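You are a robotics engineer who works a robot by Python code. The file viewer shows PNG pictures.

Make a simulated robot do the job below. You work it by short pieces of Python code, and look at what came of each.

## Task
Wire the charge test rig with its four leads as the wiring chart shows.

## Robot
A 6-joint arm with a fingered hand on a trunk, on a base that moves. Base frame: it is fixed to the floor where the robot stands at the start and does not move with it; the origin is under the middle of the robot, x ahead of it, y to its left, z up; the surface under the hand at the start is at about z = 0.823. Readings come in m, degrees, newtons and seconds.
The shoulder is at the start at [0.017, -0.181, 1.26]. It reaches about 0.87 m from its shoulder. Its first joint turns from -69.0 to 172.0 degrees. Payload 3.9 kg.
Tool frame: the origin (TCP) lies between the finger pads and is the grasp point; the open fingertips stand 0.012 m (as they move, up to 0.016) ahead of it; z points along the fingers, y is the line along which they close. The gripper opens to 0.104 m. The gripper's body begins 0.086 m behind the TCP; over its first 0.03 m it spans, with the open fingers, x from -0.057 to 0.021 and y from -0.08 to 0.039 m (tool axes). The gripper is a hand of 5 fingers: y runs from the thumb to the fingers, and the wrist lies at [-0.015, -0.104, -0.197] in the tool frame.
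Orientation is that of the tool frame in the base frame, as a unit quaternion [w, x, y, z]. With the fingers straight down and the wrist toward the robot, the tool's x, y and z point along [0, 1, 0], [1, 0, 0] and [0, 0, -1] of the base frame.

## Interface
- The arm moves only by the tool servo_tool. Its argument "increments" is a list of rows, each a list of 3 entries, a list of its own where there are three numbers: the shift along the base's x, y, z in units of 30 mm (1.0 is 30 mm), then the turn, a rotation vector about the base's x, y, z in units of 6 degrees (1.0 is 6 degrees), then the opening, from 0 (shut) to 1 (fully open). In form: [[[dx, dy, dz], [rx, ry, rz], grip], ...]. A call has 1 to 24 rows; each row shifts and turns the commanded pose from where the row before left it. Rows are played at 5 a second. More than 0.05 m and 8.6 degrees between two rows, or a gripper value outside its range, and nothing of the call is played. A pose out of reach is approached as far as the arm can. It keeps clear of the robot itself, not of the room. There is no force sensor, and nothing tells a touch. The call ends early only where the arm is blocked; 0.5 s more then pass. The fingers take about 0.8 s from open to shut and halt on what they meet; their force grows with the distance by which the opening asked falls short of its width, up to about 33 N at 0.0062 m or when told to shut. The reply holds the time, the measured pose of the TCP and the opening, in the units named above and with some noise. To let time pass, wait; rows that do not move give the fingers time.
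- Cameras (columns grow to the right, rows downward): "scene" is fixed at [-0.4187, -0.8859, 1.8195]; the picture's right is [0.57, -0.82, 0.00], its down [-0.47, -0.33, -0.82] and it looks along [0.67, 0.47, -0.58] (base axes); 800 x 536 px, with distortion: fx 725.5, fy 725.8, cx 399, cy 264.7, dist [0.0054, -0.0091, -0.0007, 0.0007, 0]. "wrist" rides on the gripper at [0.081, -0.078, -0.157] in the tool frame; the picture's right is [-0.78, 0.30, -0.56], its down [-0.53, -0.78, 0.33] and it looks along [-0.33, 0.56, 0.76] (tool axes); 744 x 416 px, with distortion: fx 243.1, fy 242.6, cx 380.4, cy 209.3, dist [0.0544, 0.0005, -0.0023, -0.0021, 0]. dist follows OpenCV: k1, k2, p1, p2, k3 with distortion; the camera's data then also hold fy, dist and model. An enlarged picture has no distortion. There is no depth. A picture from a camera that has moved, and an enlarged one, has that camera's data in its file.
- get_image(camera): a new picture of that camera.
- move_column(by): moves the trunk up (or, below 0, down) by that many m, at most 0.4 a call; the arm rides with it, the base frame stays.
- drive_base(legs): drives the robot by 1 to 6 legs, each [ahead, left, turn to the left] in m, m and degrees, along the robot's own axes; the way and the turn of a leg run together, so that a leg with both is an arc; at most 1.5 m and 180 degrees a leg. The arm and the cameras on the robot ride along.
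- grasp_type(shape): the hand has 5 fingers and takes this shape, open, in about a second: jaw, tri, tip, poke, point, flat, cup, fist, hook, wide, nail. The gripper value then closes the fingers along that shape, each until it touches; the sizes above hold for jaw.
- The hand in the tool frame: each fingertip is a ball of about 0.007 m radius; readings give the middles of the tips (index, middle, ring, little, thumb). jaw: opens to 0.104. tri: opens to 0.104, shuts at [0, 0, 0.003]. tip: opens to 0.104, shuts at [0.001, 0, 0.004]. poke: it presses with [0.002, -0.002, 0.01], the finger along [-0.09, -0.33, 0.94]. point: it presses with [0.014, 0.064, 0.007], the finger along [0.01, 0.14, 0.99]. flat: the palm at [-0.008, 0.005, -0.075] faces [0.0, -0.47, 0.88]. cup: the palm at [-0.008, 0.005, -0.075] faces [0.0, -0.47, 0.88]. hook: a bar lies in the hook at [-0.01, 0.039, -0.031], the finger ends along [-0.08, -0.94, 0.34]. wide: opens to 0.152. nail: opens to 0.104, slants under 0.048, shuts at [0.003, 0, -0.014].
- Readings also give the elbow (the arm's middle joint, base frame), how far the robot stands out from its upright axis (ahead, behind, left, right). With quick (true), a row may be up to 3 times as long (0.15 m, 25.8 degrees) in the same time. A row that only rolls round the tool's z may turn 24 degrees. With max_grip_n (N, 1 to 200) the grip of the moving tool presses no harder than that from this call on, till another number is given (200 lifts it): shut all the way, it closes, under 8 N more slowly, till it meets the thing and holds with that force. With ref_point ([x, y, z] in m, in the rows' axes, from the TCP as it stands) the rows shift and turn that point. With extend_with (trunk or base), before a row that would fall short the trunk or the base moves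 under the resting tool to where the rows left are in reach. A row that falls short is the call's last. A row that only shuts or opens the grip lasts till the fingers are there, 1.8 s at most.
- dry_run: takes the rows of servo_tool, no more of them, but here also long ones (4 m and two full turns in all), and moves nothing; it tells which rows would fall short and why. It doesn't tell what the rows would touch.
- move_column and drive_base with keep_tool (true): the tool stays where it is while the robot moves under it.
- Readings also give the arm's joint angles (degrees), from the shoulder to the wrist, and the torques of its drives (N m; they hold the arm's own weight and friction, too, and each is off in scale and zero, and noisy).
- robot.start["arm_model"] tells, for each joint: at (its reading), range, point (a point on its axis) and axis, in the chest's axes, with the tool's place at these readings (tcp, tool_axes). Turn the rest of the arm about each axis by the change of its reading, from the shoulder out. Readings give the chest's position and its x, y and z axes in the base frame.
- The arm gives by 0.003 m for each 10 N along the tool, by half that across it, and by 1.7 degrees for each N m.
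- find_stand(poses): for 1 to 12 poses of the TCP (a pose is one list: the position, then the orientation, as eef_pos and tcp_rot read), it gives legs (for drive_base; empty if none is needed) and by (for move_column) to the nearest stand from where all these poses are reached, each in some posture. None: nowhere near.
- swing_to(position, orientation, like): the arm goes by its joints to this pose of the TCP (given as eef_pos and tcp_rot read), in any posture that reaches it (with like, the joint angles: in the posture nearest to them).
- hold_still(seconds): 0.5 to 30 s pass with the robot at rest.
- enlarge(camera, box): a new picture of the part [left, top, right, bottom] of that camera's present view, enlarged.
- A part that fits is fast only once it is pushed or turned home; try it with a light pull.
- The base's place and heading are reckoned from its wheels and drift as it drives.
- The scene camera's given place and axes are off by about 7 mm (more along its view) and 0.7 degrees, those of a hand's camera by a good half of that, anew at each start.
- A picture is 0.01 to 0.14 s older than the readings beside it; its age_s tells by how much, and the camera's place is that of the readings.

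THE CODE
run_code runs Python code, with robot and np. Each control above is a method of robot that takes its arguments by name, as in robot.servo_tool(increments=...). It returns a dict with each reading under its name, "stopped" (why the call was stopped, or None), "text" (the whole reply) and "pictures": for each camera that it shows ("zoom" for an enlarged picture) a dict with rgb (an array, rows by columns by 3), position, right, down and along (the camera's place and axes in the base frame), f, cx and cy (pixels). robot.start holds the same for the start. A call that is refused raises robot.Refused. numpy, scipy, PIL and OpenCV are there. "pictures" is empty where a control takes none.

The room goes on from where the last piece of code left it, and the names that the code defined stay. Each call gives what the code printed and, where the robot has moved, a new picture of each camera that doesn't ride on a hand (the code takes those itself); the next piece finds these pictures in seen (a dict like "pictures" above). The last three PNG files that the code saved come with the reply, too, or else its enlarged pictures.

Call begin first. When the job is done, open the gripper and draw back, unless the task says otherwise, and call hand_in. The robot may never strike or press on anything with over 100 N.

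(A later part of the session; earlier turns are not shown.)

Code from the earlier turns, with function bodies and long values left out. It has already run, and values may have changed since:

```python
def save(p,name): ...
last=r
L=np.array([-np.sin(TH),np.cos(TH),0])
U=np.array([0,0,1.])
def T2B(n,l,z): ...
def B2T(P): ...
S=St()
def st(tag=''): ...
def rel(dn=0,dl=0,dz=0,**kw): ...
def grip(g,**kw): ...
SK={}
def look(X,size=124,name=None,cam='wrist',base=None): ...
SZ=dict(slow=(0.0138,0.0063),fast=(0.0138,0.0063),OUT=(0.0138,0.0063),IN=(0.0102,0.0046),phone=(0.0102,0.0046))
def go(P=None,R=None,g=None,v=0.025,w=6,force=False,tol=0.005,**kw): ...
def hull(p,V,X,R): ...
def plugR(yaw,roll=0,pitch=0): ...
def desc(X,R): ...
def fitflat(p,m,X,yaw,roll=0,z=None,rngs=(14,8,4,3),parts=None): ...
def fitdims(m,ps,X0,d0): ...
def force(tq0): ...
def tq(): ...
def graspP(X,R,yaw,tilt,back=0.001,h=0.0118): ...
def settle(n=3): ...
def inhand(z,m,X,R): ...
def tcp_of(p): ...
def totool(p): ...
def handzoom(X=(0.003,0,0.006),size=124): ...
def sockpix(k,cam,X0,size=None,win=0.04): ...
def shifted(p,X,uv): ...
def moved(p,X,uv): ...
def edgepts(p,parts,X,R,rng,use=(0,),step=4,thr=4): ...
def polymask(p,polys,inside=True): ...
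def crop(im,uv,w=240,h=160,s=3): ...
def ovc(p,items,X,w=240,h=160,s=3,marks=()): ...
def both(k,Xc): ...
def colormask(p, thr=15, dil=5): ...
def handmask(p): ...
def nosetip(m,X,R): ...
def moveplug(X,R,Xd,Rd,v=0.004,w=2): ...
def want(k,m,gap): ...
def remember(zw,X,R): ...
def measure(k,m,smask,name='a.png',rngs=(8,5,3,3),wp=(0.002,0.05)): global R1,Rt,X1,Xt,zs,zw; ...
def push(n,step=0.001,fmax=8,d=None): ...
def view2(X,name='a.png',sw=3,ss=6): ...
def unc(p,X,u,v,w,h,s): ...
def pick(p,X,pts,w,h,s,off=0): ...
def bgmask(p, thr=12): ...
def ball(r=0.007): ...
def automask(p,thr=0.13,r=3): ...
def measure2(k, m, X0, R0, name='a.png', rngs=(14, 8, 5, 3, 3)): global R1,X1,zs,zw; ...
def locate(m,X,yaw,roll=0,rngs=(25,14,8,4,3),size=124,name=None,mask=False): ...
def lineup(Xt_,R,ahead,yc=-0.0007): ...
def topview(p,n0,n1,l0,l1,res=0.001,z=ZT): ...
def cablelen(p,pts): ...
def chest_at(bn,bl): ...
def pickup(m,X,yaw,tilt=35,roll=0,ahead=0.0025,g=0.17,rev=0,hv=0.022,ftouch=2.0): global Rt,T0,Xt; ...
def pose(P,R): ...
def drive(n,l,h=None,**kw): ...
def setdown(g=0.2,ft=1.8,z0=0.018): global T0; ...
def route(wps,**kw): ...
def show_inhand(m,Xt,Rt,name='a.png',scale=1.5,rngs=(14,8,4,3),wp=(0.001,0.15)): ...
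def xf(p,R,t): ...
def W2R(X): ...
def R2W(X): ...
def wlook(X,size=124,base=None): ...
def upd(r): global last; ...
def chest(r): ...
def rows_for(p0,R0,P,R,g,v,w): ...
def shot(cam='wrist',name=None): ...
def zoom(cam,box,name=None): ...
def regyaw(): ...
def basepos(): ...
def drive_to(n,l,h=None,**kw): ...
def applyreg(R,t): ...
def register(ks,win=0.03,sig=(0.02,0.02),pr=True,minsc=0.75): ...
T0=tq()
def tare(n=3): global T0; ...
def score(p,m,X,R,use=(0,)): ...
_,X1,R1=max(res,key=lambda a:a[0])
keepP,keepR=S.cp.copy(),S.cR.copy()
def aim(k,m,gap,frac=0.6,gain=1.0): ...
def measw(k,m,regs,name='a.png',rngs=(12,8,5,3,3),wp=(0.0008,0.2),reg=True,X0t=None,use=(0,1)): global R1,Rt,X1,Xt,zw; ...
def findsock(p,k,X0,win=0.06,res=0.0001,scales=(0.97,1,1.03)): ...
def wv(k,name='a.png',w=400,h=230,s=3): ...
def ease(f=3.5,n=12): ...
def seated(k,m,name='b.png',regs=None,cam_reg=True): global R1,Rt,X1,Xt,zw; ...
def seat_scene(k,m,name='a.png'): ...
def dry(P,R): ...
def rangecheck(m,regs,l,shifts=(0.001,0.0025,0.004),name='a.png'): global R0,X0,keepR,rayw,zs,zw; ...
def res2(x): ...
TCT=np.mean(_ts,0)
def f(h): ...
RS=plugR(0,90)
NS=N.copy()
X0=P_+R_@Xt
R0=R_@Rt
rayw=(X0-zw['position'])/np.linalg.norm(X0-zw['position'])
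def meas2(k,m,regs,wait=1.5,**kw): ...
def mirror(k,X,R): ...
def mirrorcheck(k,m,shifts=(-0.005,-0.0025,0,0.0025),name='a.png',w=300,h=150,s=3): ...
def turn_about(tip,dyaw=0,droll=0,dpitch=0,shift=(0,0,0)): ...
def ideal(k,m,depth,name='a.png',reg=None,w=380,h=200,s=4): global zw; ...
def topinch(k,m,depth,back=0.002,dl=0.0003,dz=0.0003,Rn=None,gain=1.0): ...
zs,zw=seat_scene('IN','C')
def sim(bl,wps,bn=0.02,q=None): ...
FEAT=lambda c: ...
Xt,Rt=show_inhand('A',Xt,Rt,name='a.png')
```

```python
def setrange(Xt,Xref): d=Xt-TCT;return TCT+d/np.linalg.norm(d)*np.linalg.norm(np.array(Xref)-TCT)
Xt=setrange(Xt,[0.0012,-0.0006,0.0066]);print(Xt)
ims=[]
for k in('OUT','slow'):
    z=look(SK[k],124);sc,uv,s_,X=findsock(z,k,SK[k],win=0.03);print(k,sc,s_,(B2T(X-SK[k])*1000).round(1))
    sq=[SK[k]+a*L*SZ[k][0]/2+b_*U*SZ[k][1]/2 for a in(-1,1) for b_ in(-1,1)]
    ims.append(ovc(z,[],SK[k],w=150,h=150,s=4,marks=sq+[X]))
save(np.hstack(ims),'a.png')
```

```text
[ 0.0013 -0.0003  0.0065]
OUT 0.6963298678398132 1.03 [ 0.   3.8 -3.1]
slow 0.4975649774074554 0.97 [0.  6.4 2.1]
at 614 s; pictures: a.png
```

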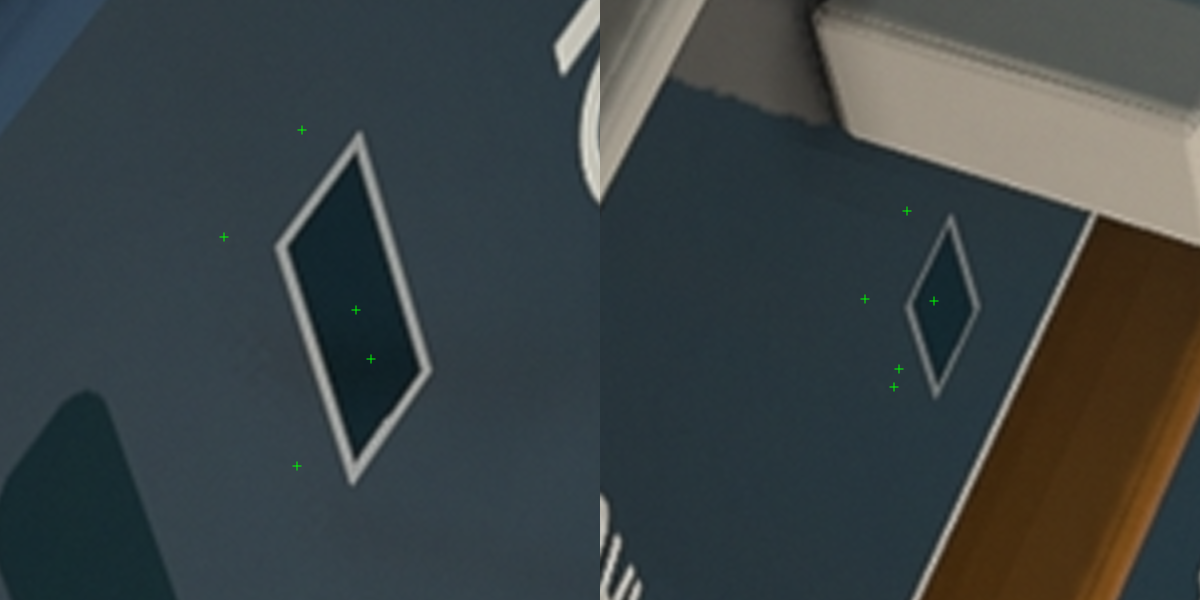

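```python
register(['OUT'],minsc=0.65,sig=(0.004,0.004));register(['OUT','slow'],sig=(0.003,0.004),minsc=0.65)
rangecheck('A',['OUT','slow'],-0.465,shifts=(0,0.002,0.004))
```

```text
reg ['OUT'] step [ 2.6  0.4 -0. ] [-0.04 -0.    0.  ] res [0.02]
reg ['OUT', 'slow'] step [0.1 0.  0.1] [ 0.08  0.   -0.08] res [0.07 0.09]
miss slow 0.69
reg ['OUT'] step [-0.2 -0.1 -0.4] [-0.08  0.01 -0.  ] res [0.01]
at 616 s; pictures: scene, a.png, b.png
```

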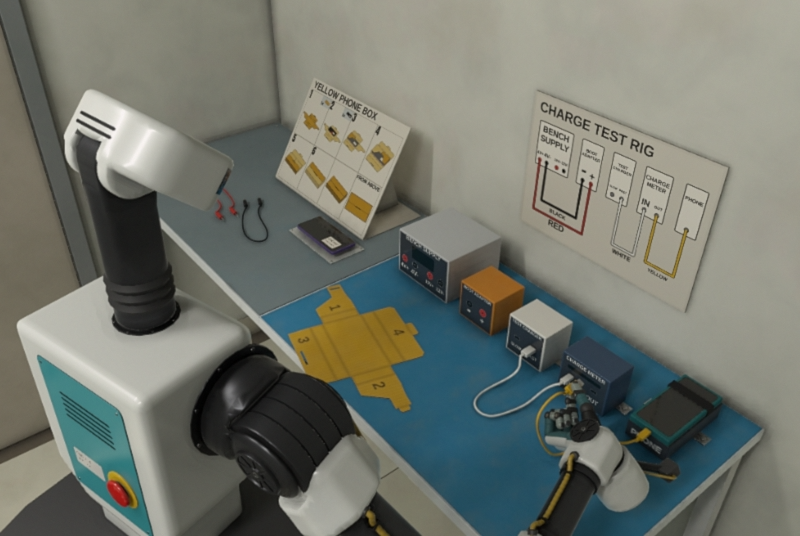

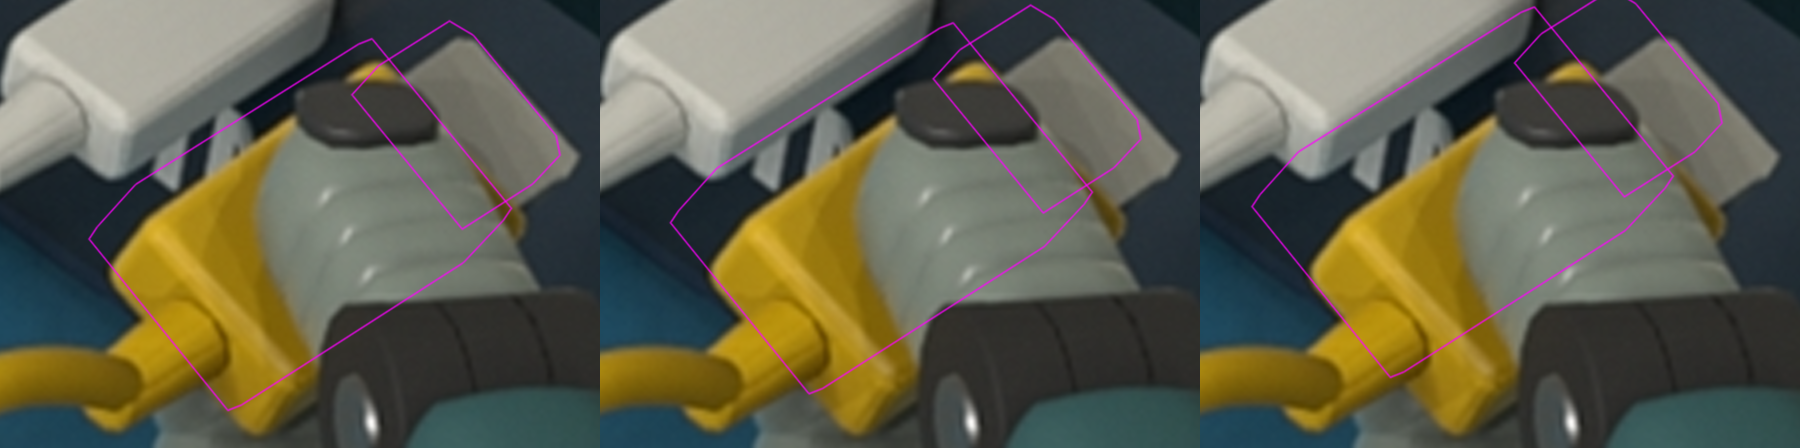

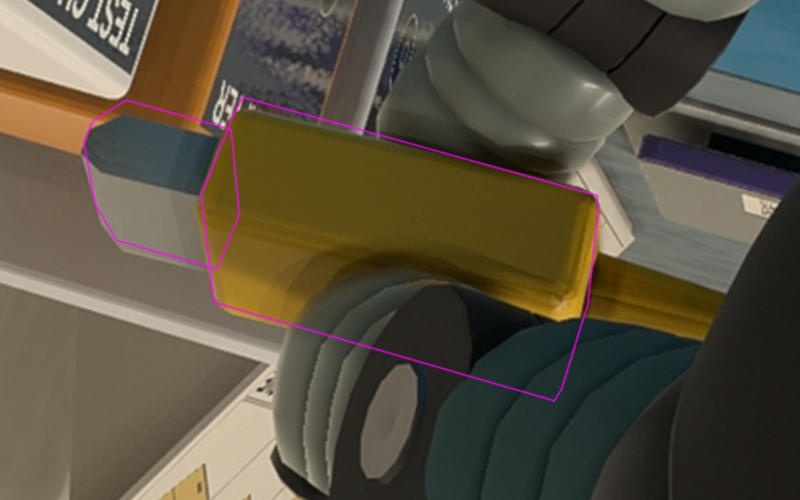

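```python
Xt,Rt=remember(zw,X0-rayw*0.0023,R0)
go(T2B(0.65,-0.462,0.91),keepR,v=0.008,w=3)
register(['OUT','slow'],sig=(0.003,0.004),minsc=0.65)
Xt0=Xt.copy();Xt,Rt=show_inhand('A',Xt,Rt,name='b.png');Xt=setrange(Xt,Xt0)
X,R=S.p+S.R@Xt,S.R@Rt
moveplug(X,R,want('OUT','A',0.03)+U*0.01,RS,v=0.006)
shot('wrist','c.png')
X,R=S.p+S.R@Xt,S.R@Rt
moveplug(X,R,want('OUT','A',0.013),RS,v=0.004)
meas2('OUT','A',['OUT','slow'],wait=1.0);st();shot('wrist','b.png');pass
```

```text
reg ['OUT', 'slow'] step [-0.7 -1.   0.3] [ 0.06 -0.01 -0.02] res [0.06 0.06]
fit n 70 median px 0.19
in tool [ 2.0861 -1.2819  4.4615] T [ 0.6535 -0.4607  0.9118] yaw -0.3 up 2.2 roll 85.0 0.0056 [0.0015, 0.0095, 0.0044] [0.0017, -0.0106, 0.0027]
miss slow 0.68
reg ['OUT'] step [0.  0.7 0.1] [-0.06 -0.    0.  ] res [0.02]
range fit - prior -0.3
T [ 0.6964 -0.453   0.8691] yaw 2.3 up 0.9 roll 86.3 | nose - socket [-13.99   1.5    0.68] | in tool [ 1.5 -1.4  4.4] [0.0015, 0.0095, 0.0044] [0.0, -0.0116, 0.0026]
 T [ 0.6934 -0.456   0.869 ] err [ 0.3 -0.6  2.4] rot err [-0.2 -0.1  0. ] w 0.0043 q [ 22.9  24.5  77.6  61.6 -64.3 130.9] elb [ 0.28 -0.6   0.99] t 623.0
at 623 s; pictures: scene, c.png, a.png, b.png
```

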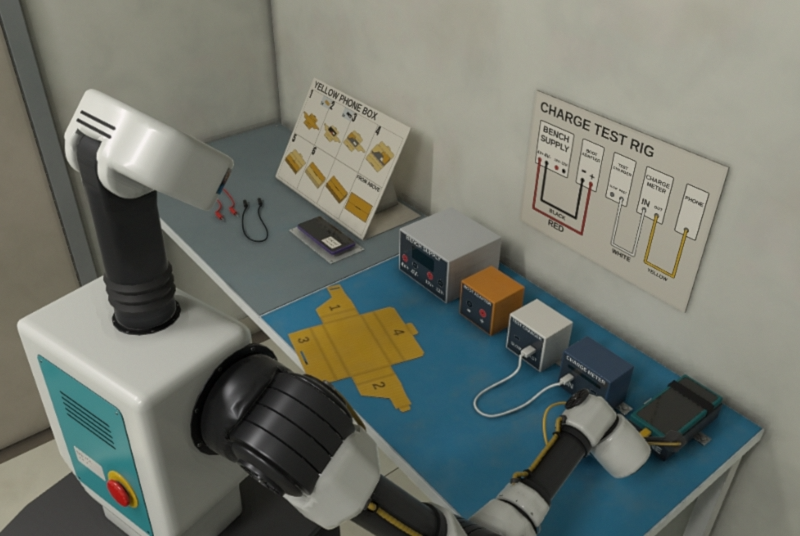

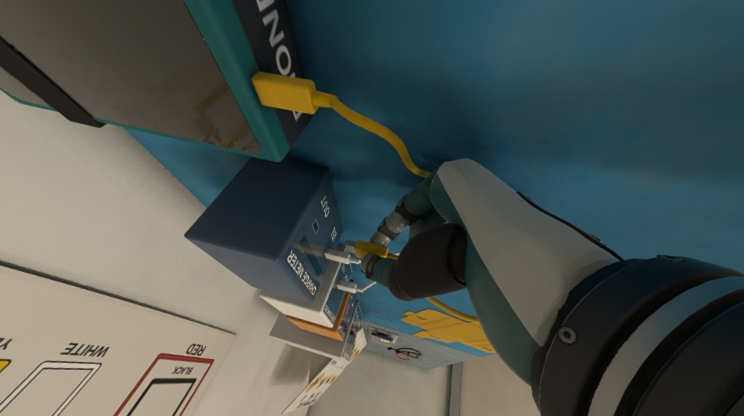

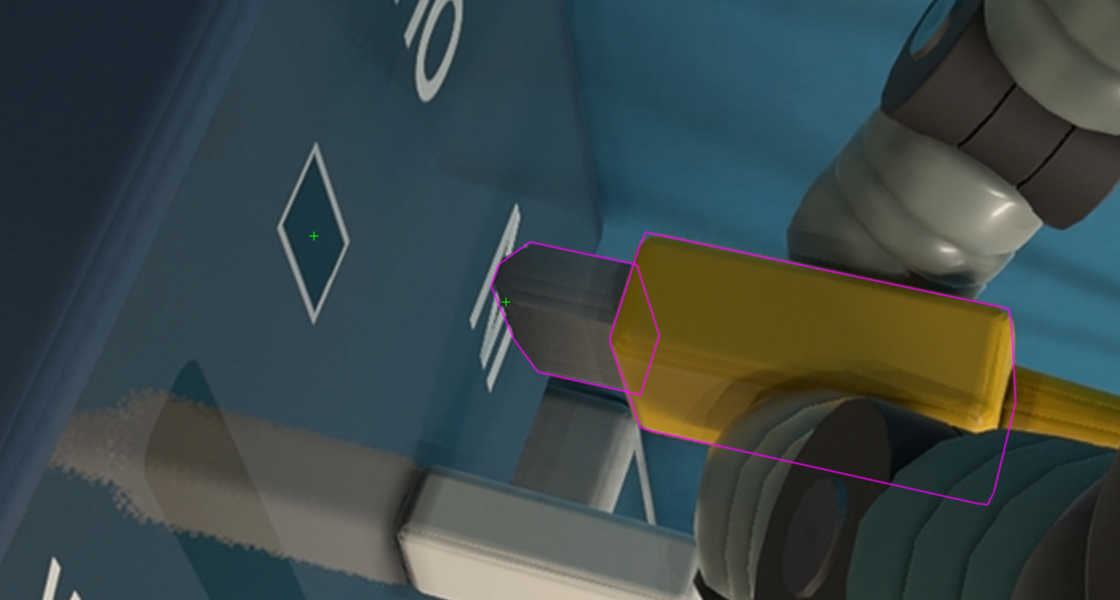

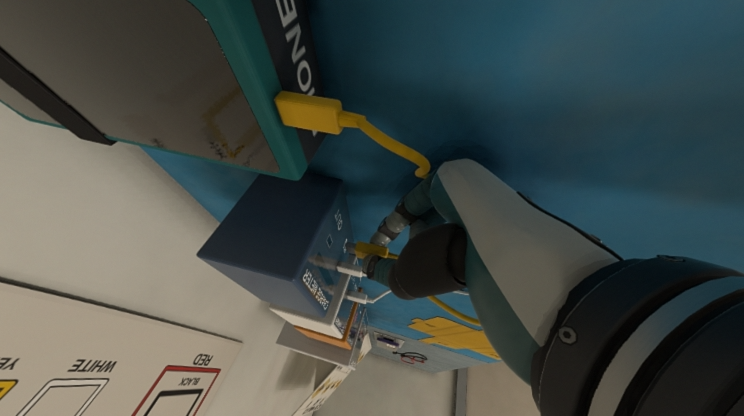

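```python
aim('OUT','A',0.0045,frac=0.8,gain=0.8)
meas2('OUT','A',['OUT','slow'],wait=1.0,name='b.png');st()
mirrorcheck('OUT','A',shifts=(-0.003,-0.0015,0,0.0015),w=300,h=170,s=2);shot('wrist','c.png');pass
```

```text
miss slow 0.66
reg ['OUT'] step [-0.2  0.7  0. ] [-0.  0.  0.] res [0.02]
range fit - prior -0.1
T [ 0.7066 -0.4521  0.8677] yaw 0.6 up 0.4 roll 88.6 | nose - socket [-3.83  1.78 -0.91] | in tool [ 1.5 -1.3  4.3] [0.0015, 0.0095, 0.0044] [0.0, -0.0116, 0.0026]
 T [ 0.7018 -0.4549  0.8663] err [-0.4 -0.1 -0. ] rot err [-0.4 -0.3  0.2] w 0.0043 q [ 24.5  24.4  74.2  64.1 -62.8 130.5] elb [ 0.29 -0.59  0.99] t 625.5
ray [ 0.16  0.92 -0.36]
at 625 s; pictures: scene, b.png, a.png, c.png
```

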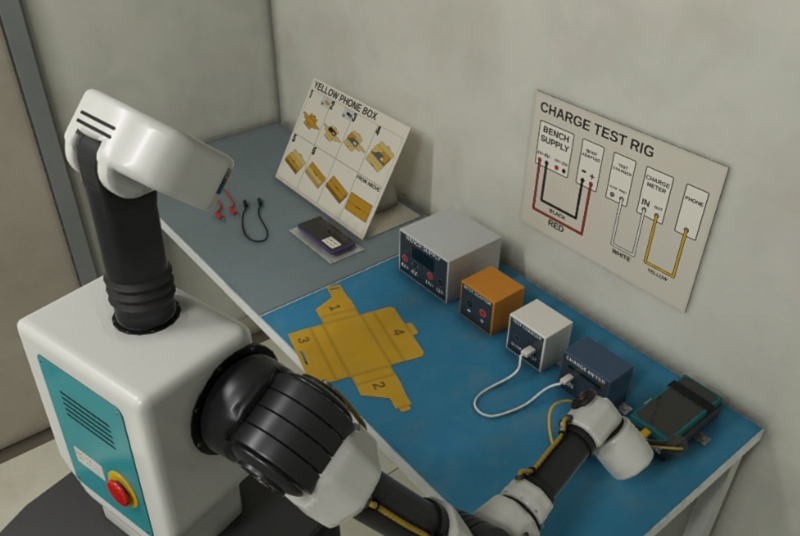

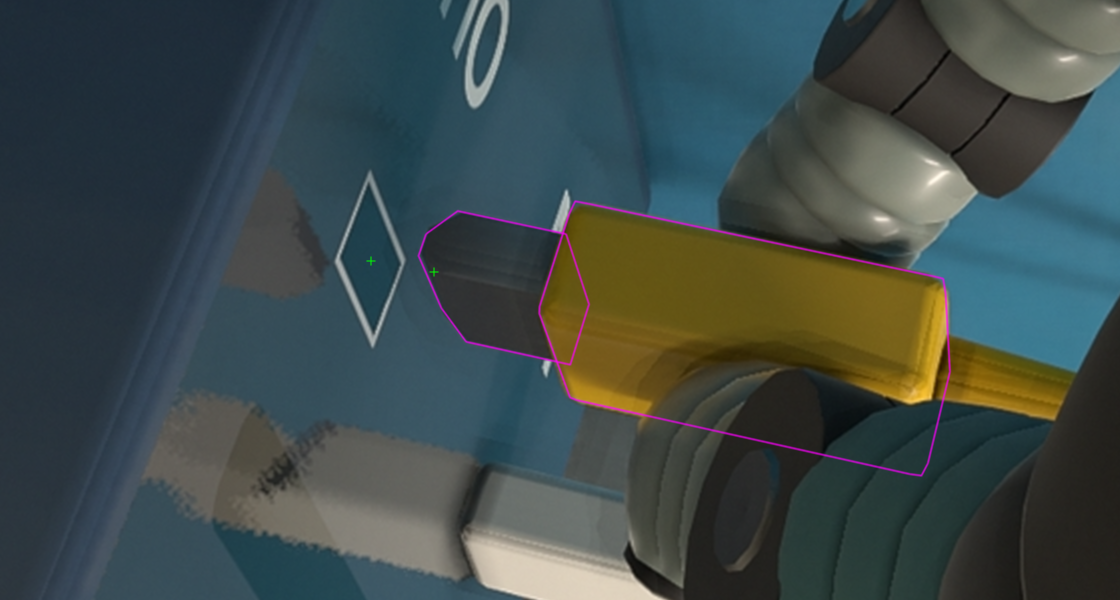

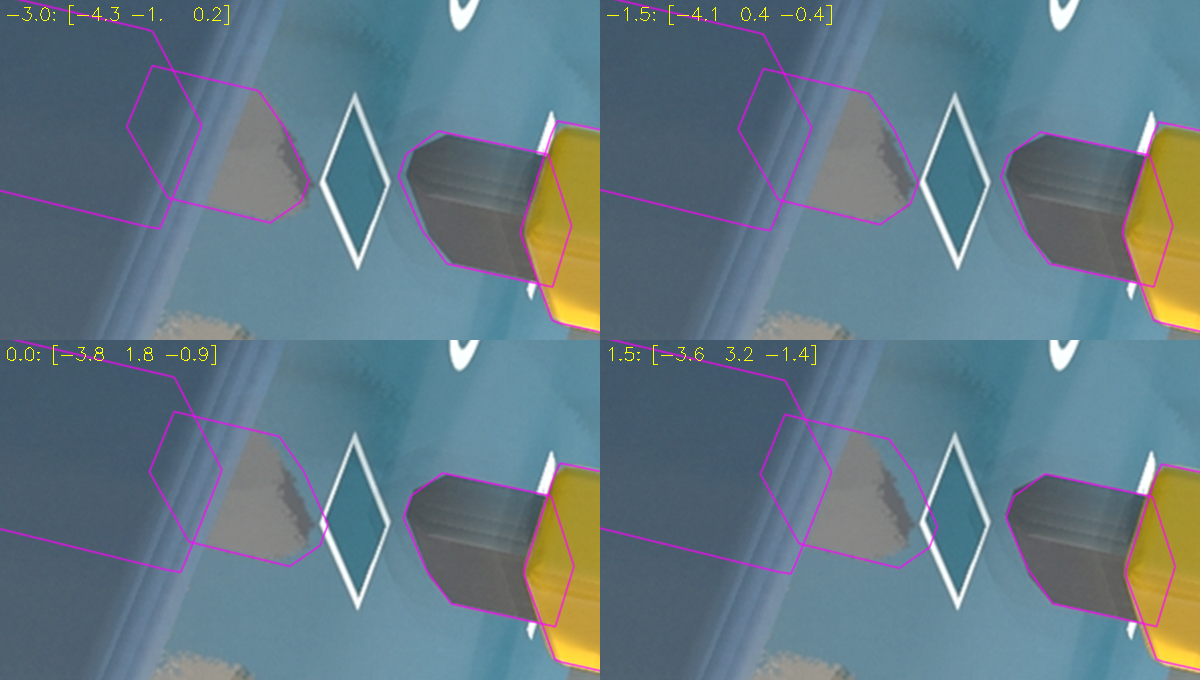

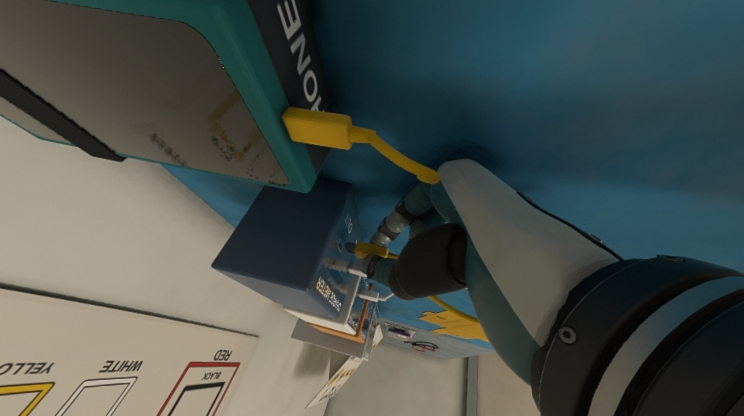

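```python
dsh=(X1-zw['position']);dsh=dsh/np.linalg.norm(dsh)*0.002
applyreg(np.eye(3),-dsh)
go(S.cp+NS*0.003,v=0.001)
meas2('OUT','A',['OUT'],wait=1.0,name='b.png');st()
mirrorcheck('OUT','A',shifts=(-0.002,-0.001,0,0.001),w=260,h=150,s=3)
```

```text
miss OUT 0.69
range fit - prior 0.1
T [ 0.7077 -0.4549  0.87  ] yaw 0.1 up 0.6 roll 88.3 | nose - socket [-2.75 -1.29  1.5 ] | in tool [ 1.6 -1.3  4.4] [0.0015, 0.0095, 0.0044] [0.0, -0.0116, 0.0026]
 T [ 0.7048 -0.4574  0.8688] err [-0.1 -0.6  1.8] rot err [-0.4 -0.2  0.3] w 0.0043 q [ 25.2  24.1  73.3  63.9 -62.8 130.1] elb [ 0.3  -0.59  1.  ] t 627.3
ray [ 0.16  0.92 -0.36]
at 627 s; pictures: scene, b.png, a.png
```

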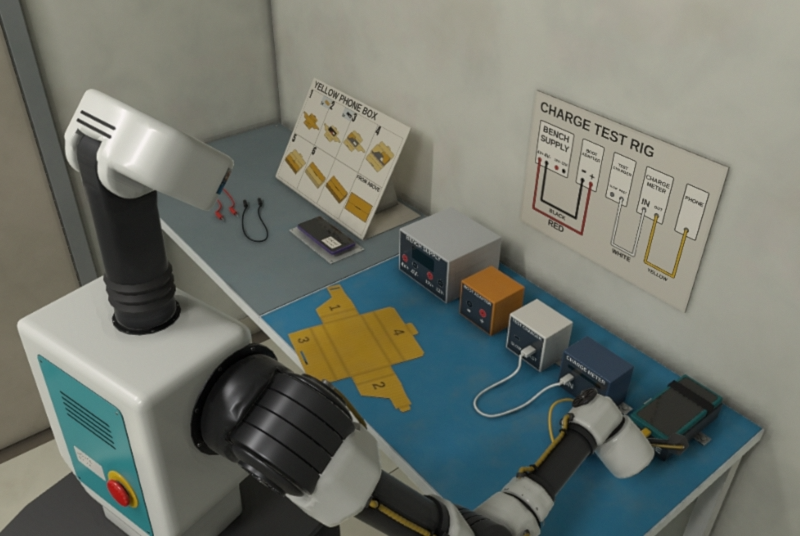

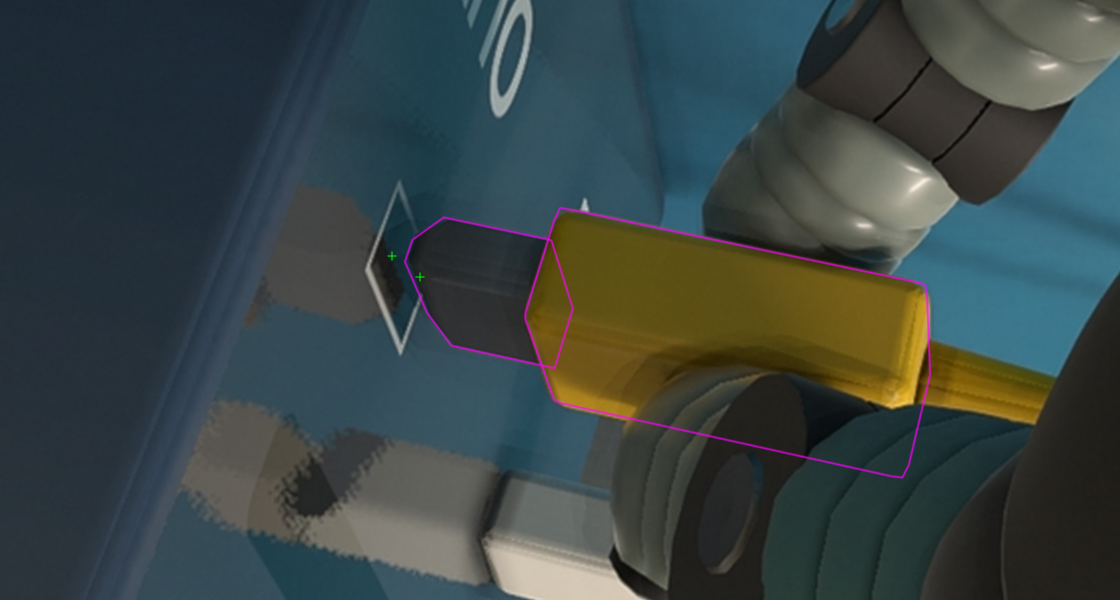

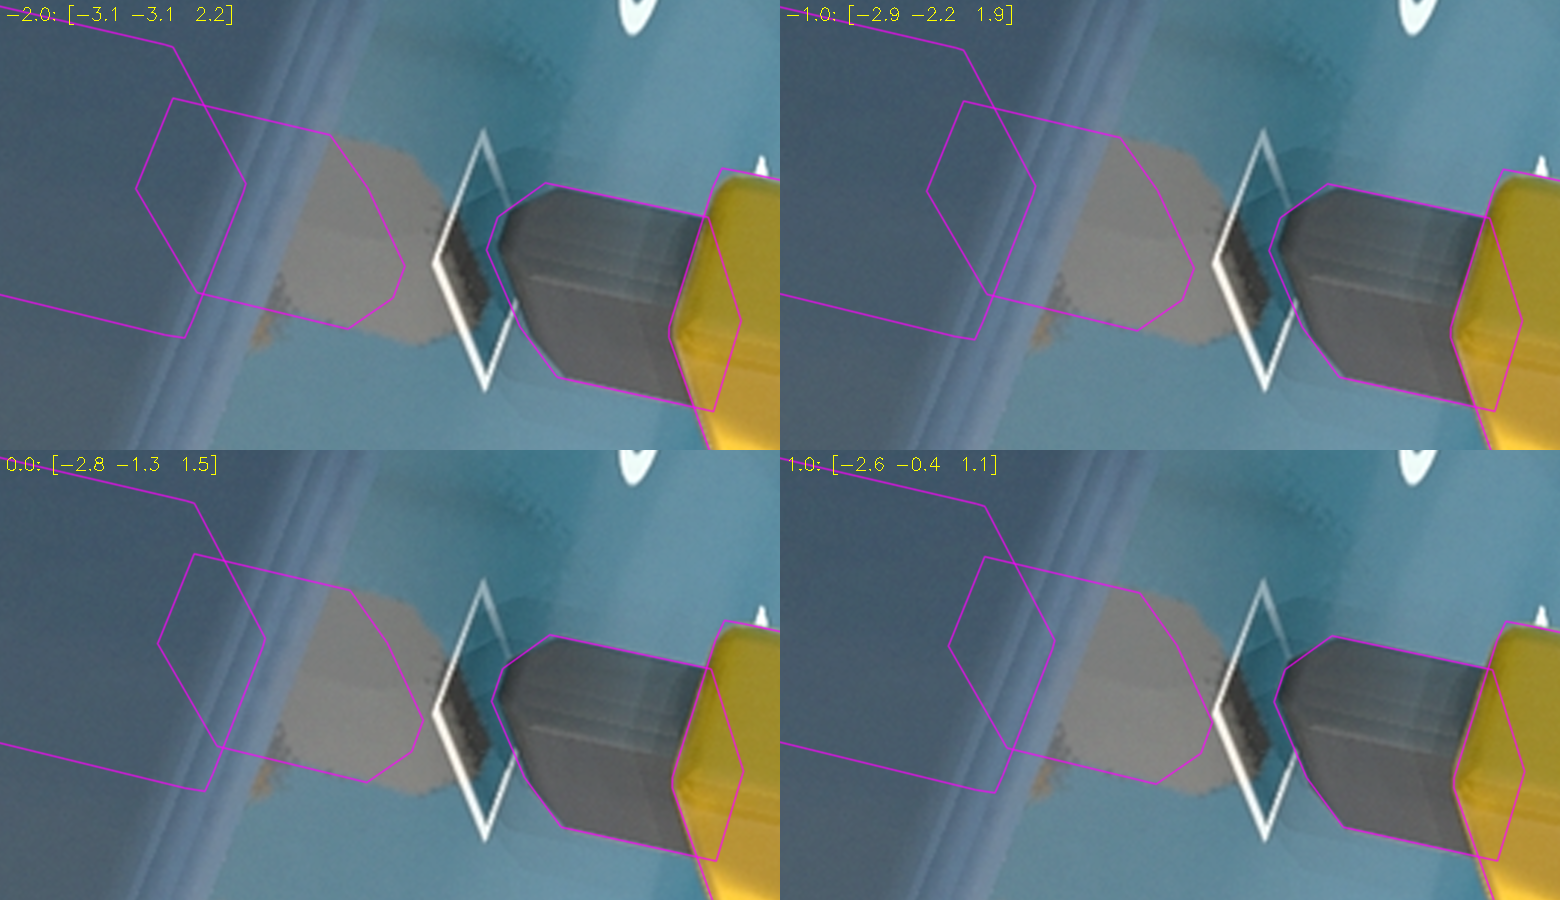

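```python
register(['OUT'],sig=(0.003,0.004),minsc=0.6)
measw('OUT','A',['OUT'],reg=False,name=None)
mirrorcheck('OUT','A',shifts=(-0.001,0,0.001,0.002),w=260,h=150,s=3)
```

```text
reg ['OUT'] step [ 0.7 -0.2 -1. ] [ 0.  0. -0.] res [0.01]
range fit - prior -0.1
T [ 0.7084 -0.4551  0.8691] yaw 0.3 up 0.5 roll 88.4 | nose - socket [-2.03 -1.4   0.5 ] | in tool [ 1.6 -1.3  4.3] [0.0015, 0.0095, 0.0044] [0.0, -0.0116, 0.0026]
ray [ 0.16  0.92 -0.36]
at 627 s; pictures: a.png
```

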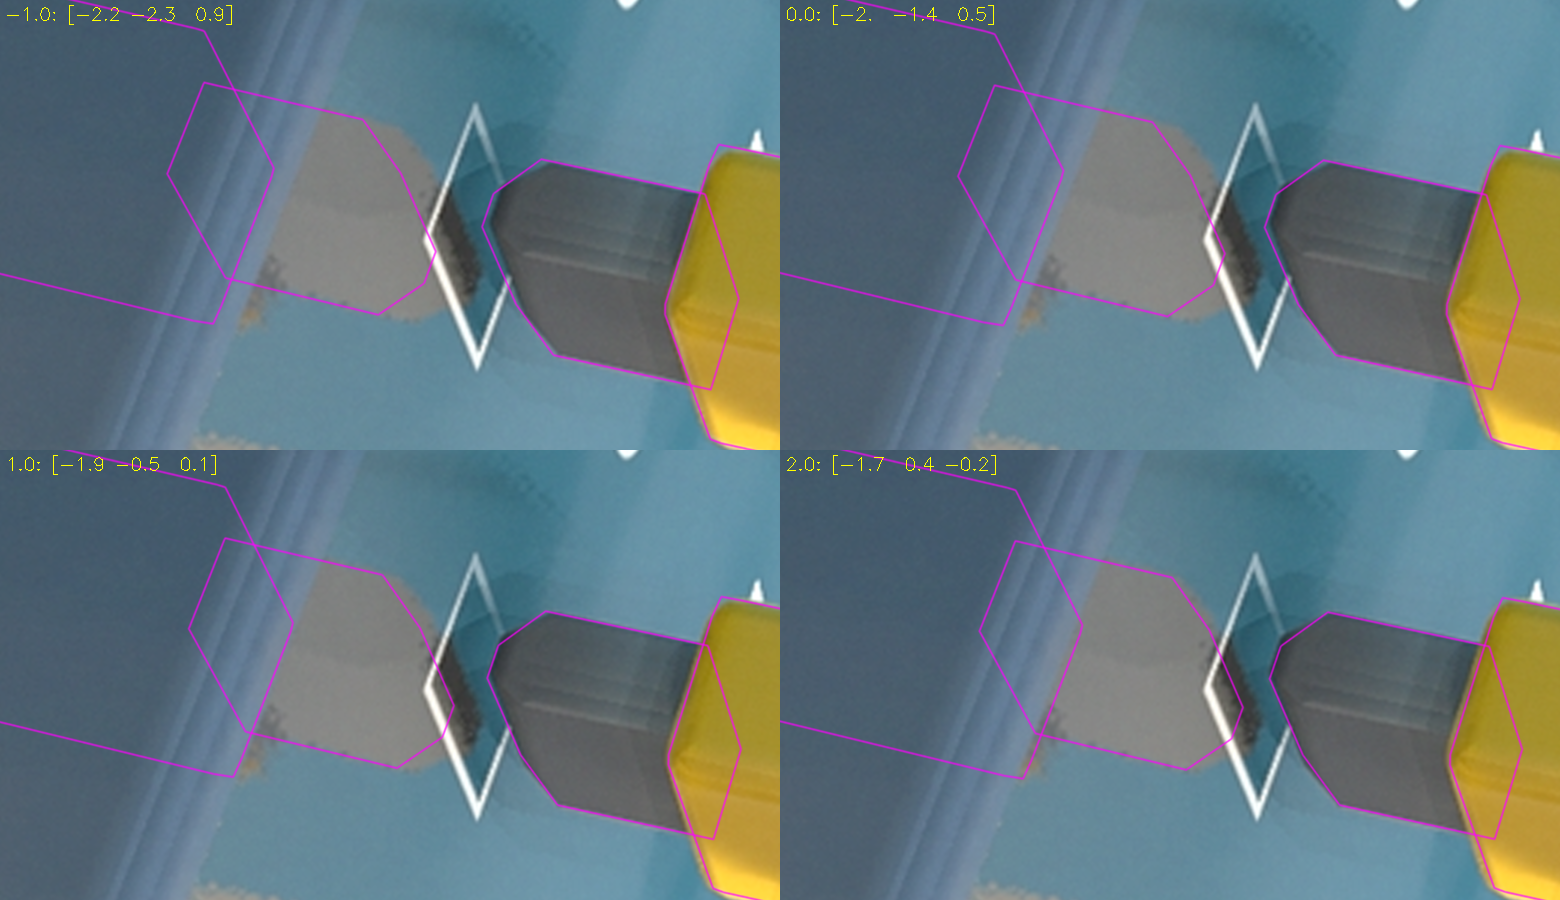

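```python
dsh=(X1-zw['position']);dsh=dsh/np.linalg.norm(dsh)*0.002
applyreg(np.eye(3),dsh)
go(S.cp-L*0.0007+U*0.0003+NS*0.0005,v=0.001)
tare(2)
push(6,fmax=6)
print(last['fingertips'][0],last['fingertips'][4])
ideal('OUT','A',0.003)
```

```text
0 cmd [ 707.5 -455.8  865.6] err [0.2 0.2 0.3] F [-2.9 -1.3  1.5]
1 cmd [ 708.5 -455.8  865.6] err [-0.6  0.   0.2] F [-3.5 -1.5  1.4]
2 cmd [ 709.5 -455.8  865.6] err [-1.   0.6  0.5] F [-1.9 -0.4  0.2]
3 cmd [ 710.5 -455.8  865.6] err [-2.   0.6  0.6] F [-2.2 -1.2 -0.2]
4 cmd [ 711.5 -455.8  865.6] err [-1.8  0.4  0.2] F [-4.8 -1.1  0.8]
5 cmd [ 712.5 -455.8  865.6] err [-0.3  0.8 -0.8] F [-5.2 -1.3 -0.5]
[0.0015, 0.0095, 0.0044] [-0.0009, -0.0093, 0.0026]
at 631 s; pictures: scene, a.png
```

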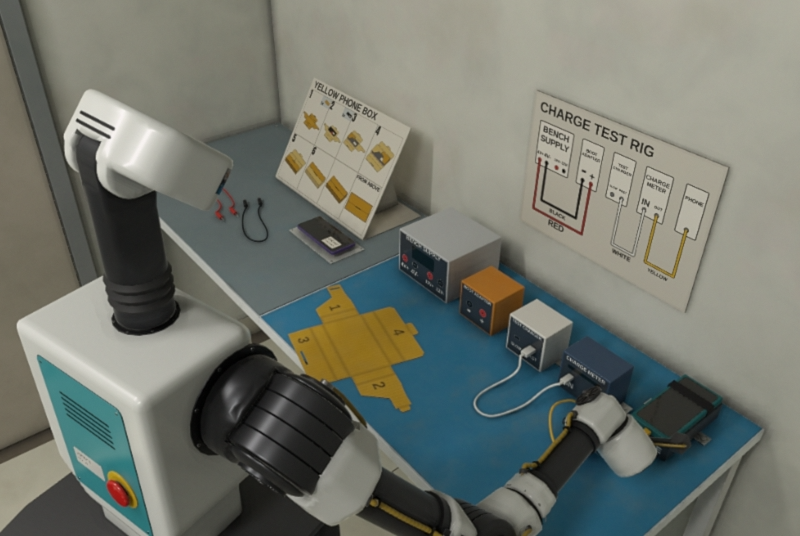

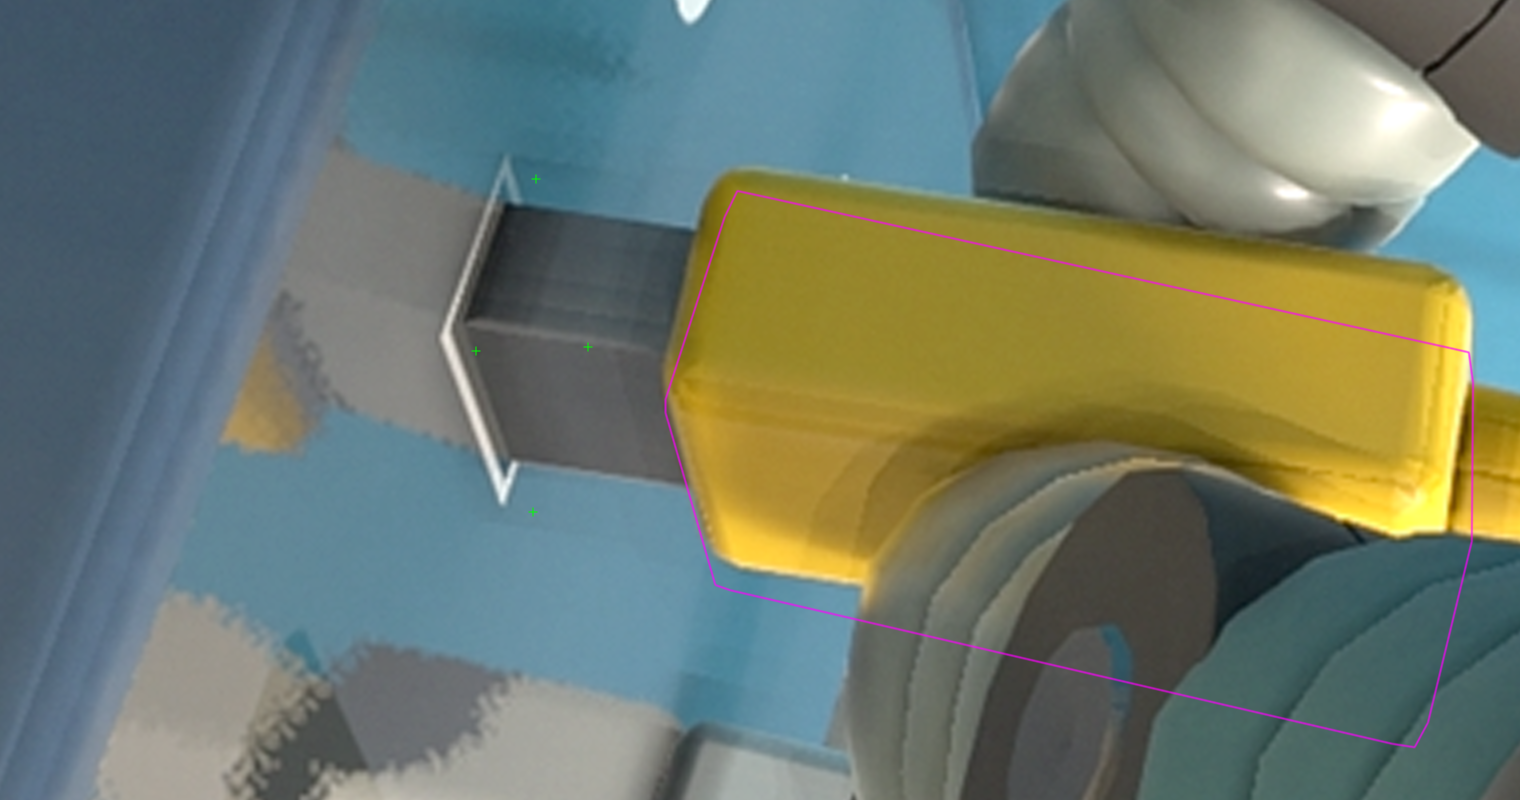

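```python
go(S.cp+U*0.0015,force=True,tol=0.02)
grip(0.0,max_grip_n=19)
push(8,fmax=10,d=NS+U*0.15+L*0.1)
upd(robot.hold_still(seconds=0.6));print(force(T0).round(1),last['fingertips'][0],last['fingertips'][4])
ideal('OUT','A',0.005)
```

```text
0 cmd [ 713.5 -455.7  867.3] err [-3.1 -0.2  0.1] F [-5.2  0.  -2.3]
1 cmd [ 714.5 -455.6  867.4] err [-3.5  0.1 -1.1] F [-7.9 -1.6 -1.6]
2 cmd [ 715.5 -455.5  867.6] err [-2.8  0.1 -1.1] F [-6.4 -1.  -2.1]
3 cmd [ 716.5 -455.4  867.7] err [-4.2 -0.2 -1.3] F [-11.   -1.4  -1.4]
[-8.3 -0.8 -2.6] [0.0019, 0.0092, 0.0043] [-0.0018, -0.0076, 0.0018]
at 635 s; pictures: scene, a.png
```

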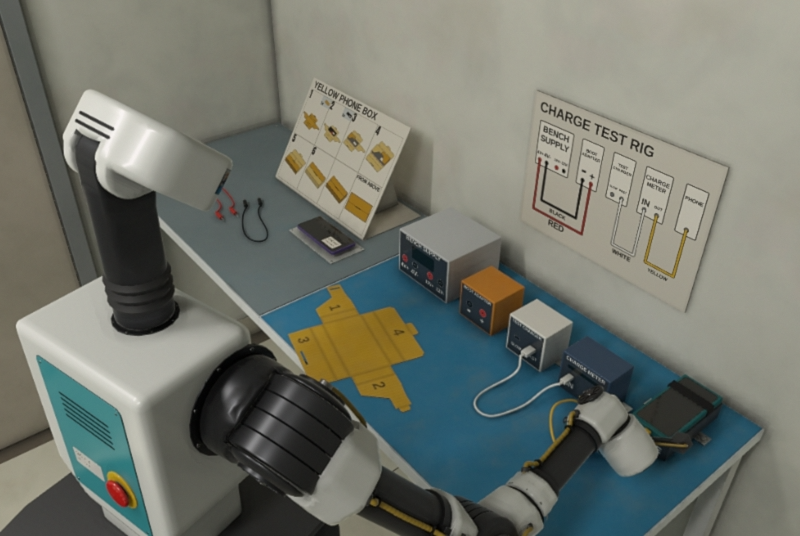

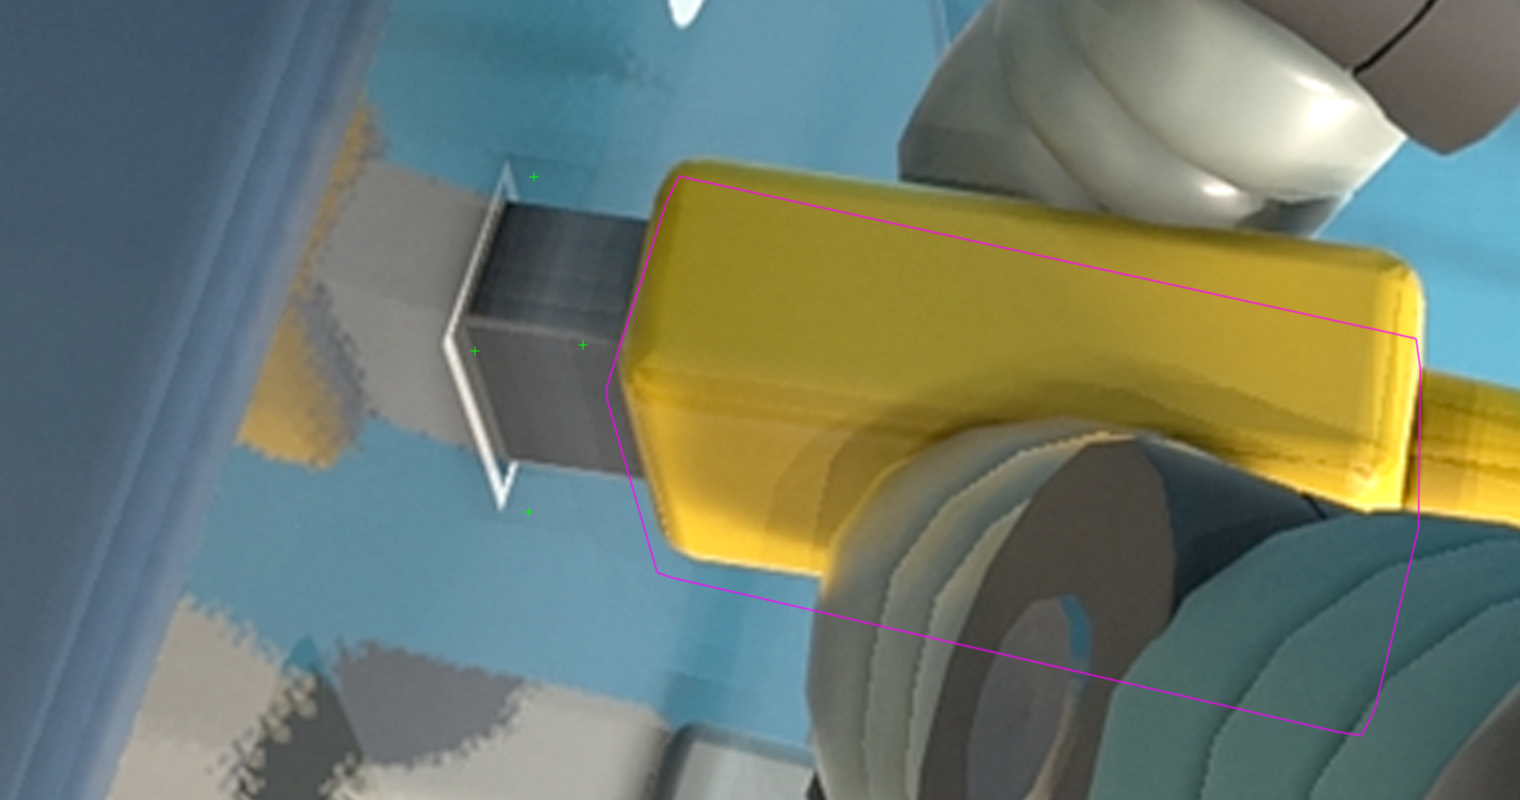

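```python
go(S.cp+U*0.0018,v=0.001,force=True,tol=0.02);print(force(T0).round(1))
grip(0.0,max_grip_n=24)
push(6,fmax=13,d=NS+U*0.2+L*0.15)
upd(robot.hold_still(seconds=0.6));print(force(T0).round(1),last['fingertips'][0],last['fingertips'][4])
ideal('OUT','A',0.007)
```

```text
[-6.2  0.4 -4.7]
0 cmd [ 717.5 -455.2  869.7] err [-4.1 -0.8 -2. ] F [-11.6  -2.5  -2.7]
1 cmd [ 718.5 -455.1  869.9] err [-4.6 -3.2 -1.8] F [-13.5  -2.   -2.9]
[-11.6  -1.6  -3.6] [0.0013, 0.0086, 0.0034] [-0.0022, -0.0074, 0.0027]
at 637 s; pictures: scene, a.png
```

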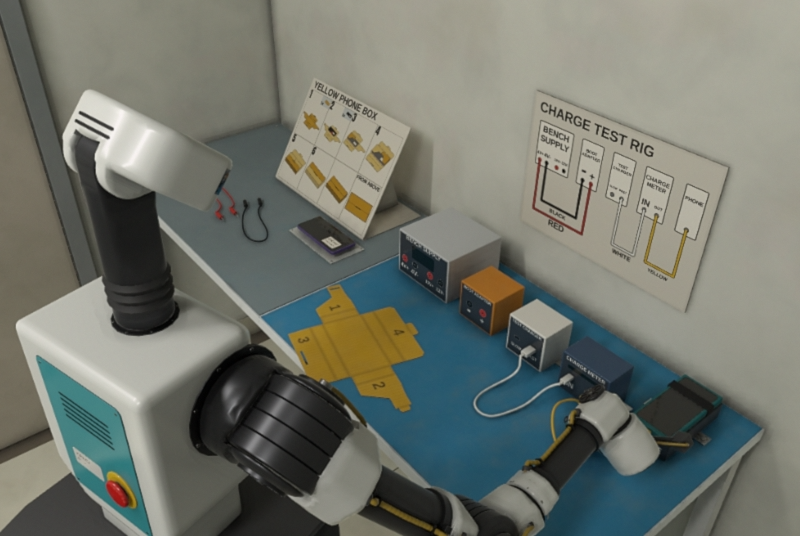

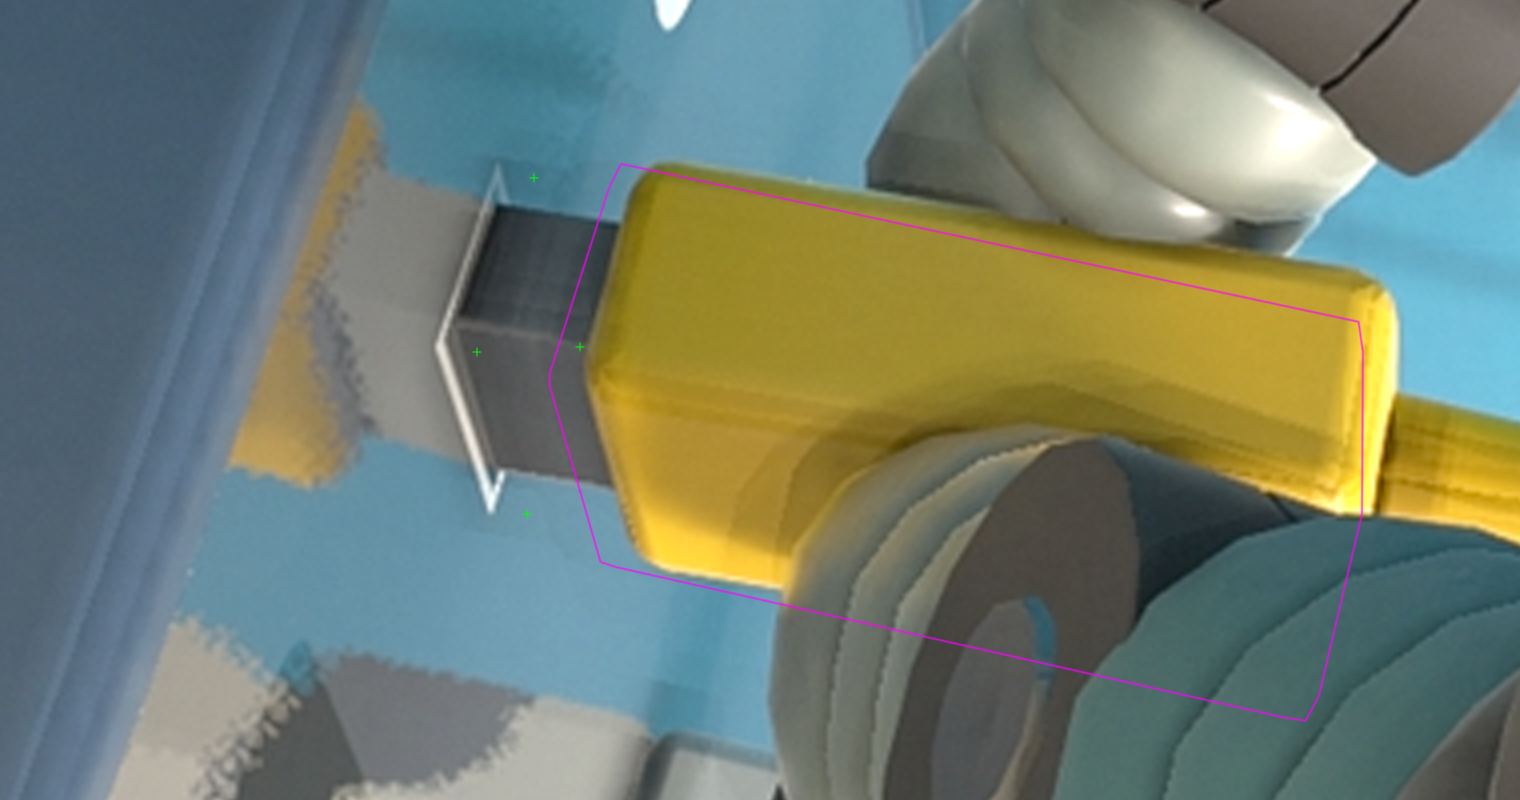

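```python
go(S.cp+U*0.001,v=0.001,force=True,tol=0.02);print(force(T0).round(1))
grip(0.0,max_grip_n=33)
push(6,fmax=17,d=NS+U*0.2+L*0.15)
upd(robot.hold_still(seconds=0.6));print(force(T0).round(1),last['fingertips'][0],last['fingertips'][4])
ideal('OUT','A',0.008)
```

```text
[-8.9 -0.6 -4.9]
0 cmd [ 719.5 -454.9  871.1] err [-3.7 -0.6 -1.8] F [-12.9  -2.7  -2.4]
1 cmd [ 720.5 -454.8  871.3] err [-6.  -1.8 -3.4] F [-13.4  -1.9  -3.1]
2 cmd [ 721.5 -454.6  871.5] err [-6.8 -1.9 -3.9] F [-15.   -2.4  -2.4]
3 cmd [ 722.5 -454.5  871.7] err [-7.3 -1.7 -3.9] F [-14.3  -2.5  -4.2]
4 cmd [ 723.5 -454.3  871.9] err [-5.7 -2.9 -3.7] F [-12.6  -2.5  -4.5]
5 cmd [ 724.5 -454.2  872.1] err [-6.8 -2.2 -4.4] F [-15.1  -2.   -4.9]
[-13.9  -2.5  -4.6] [0.0, 0.0131, 0.0051] [-0.0045, -0.002, 0.0002]
at 642 s; pictures: scene, a.png
```

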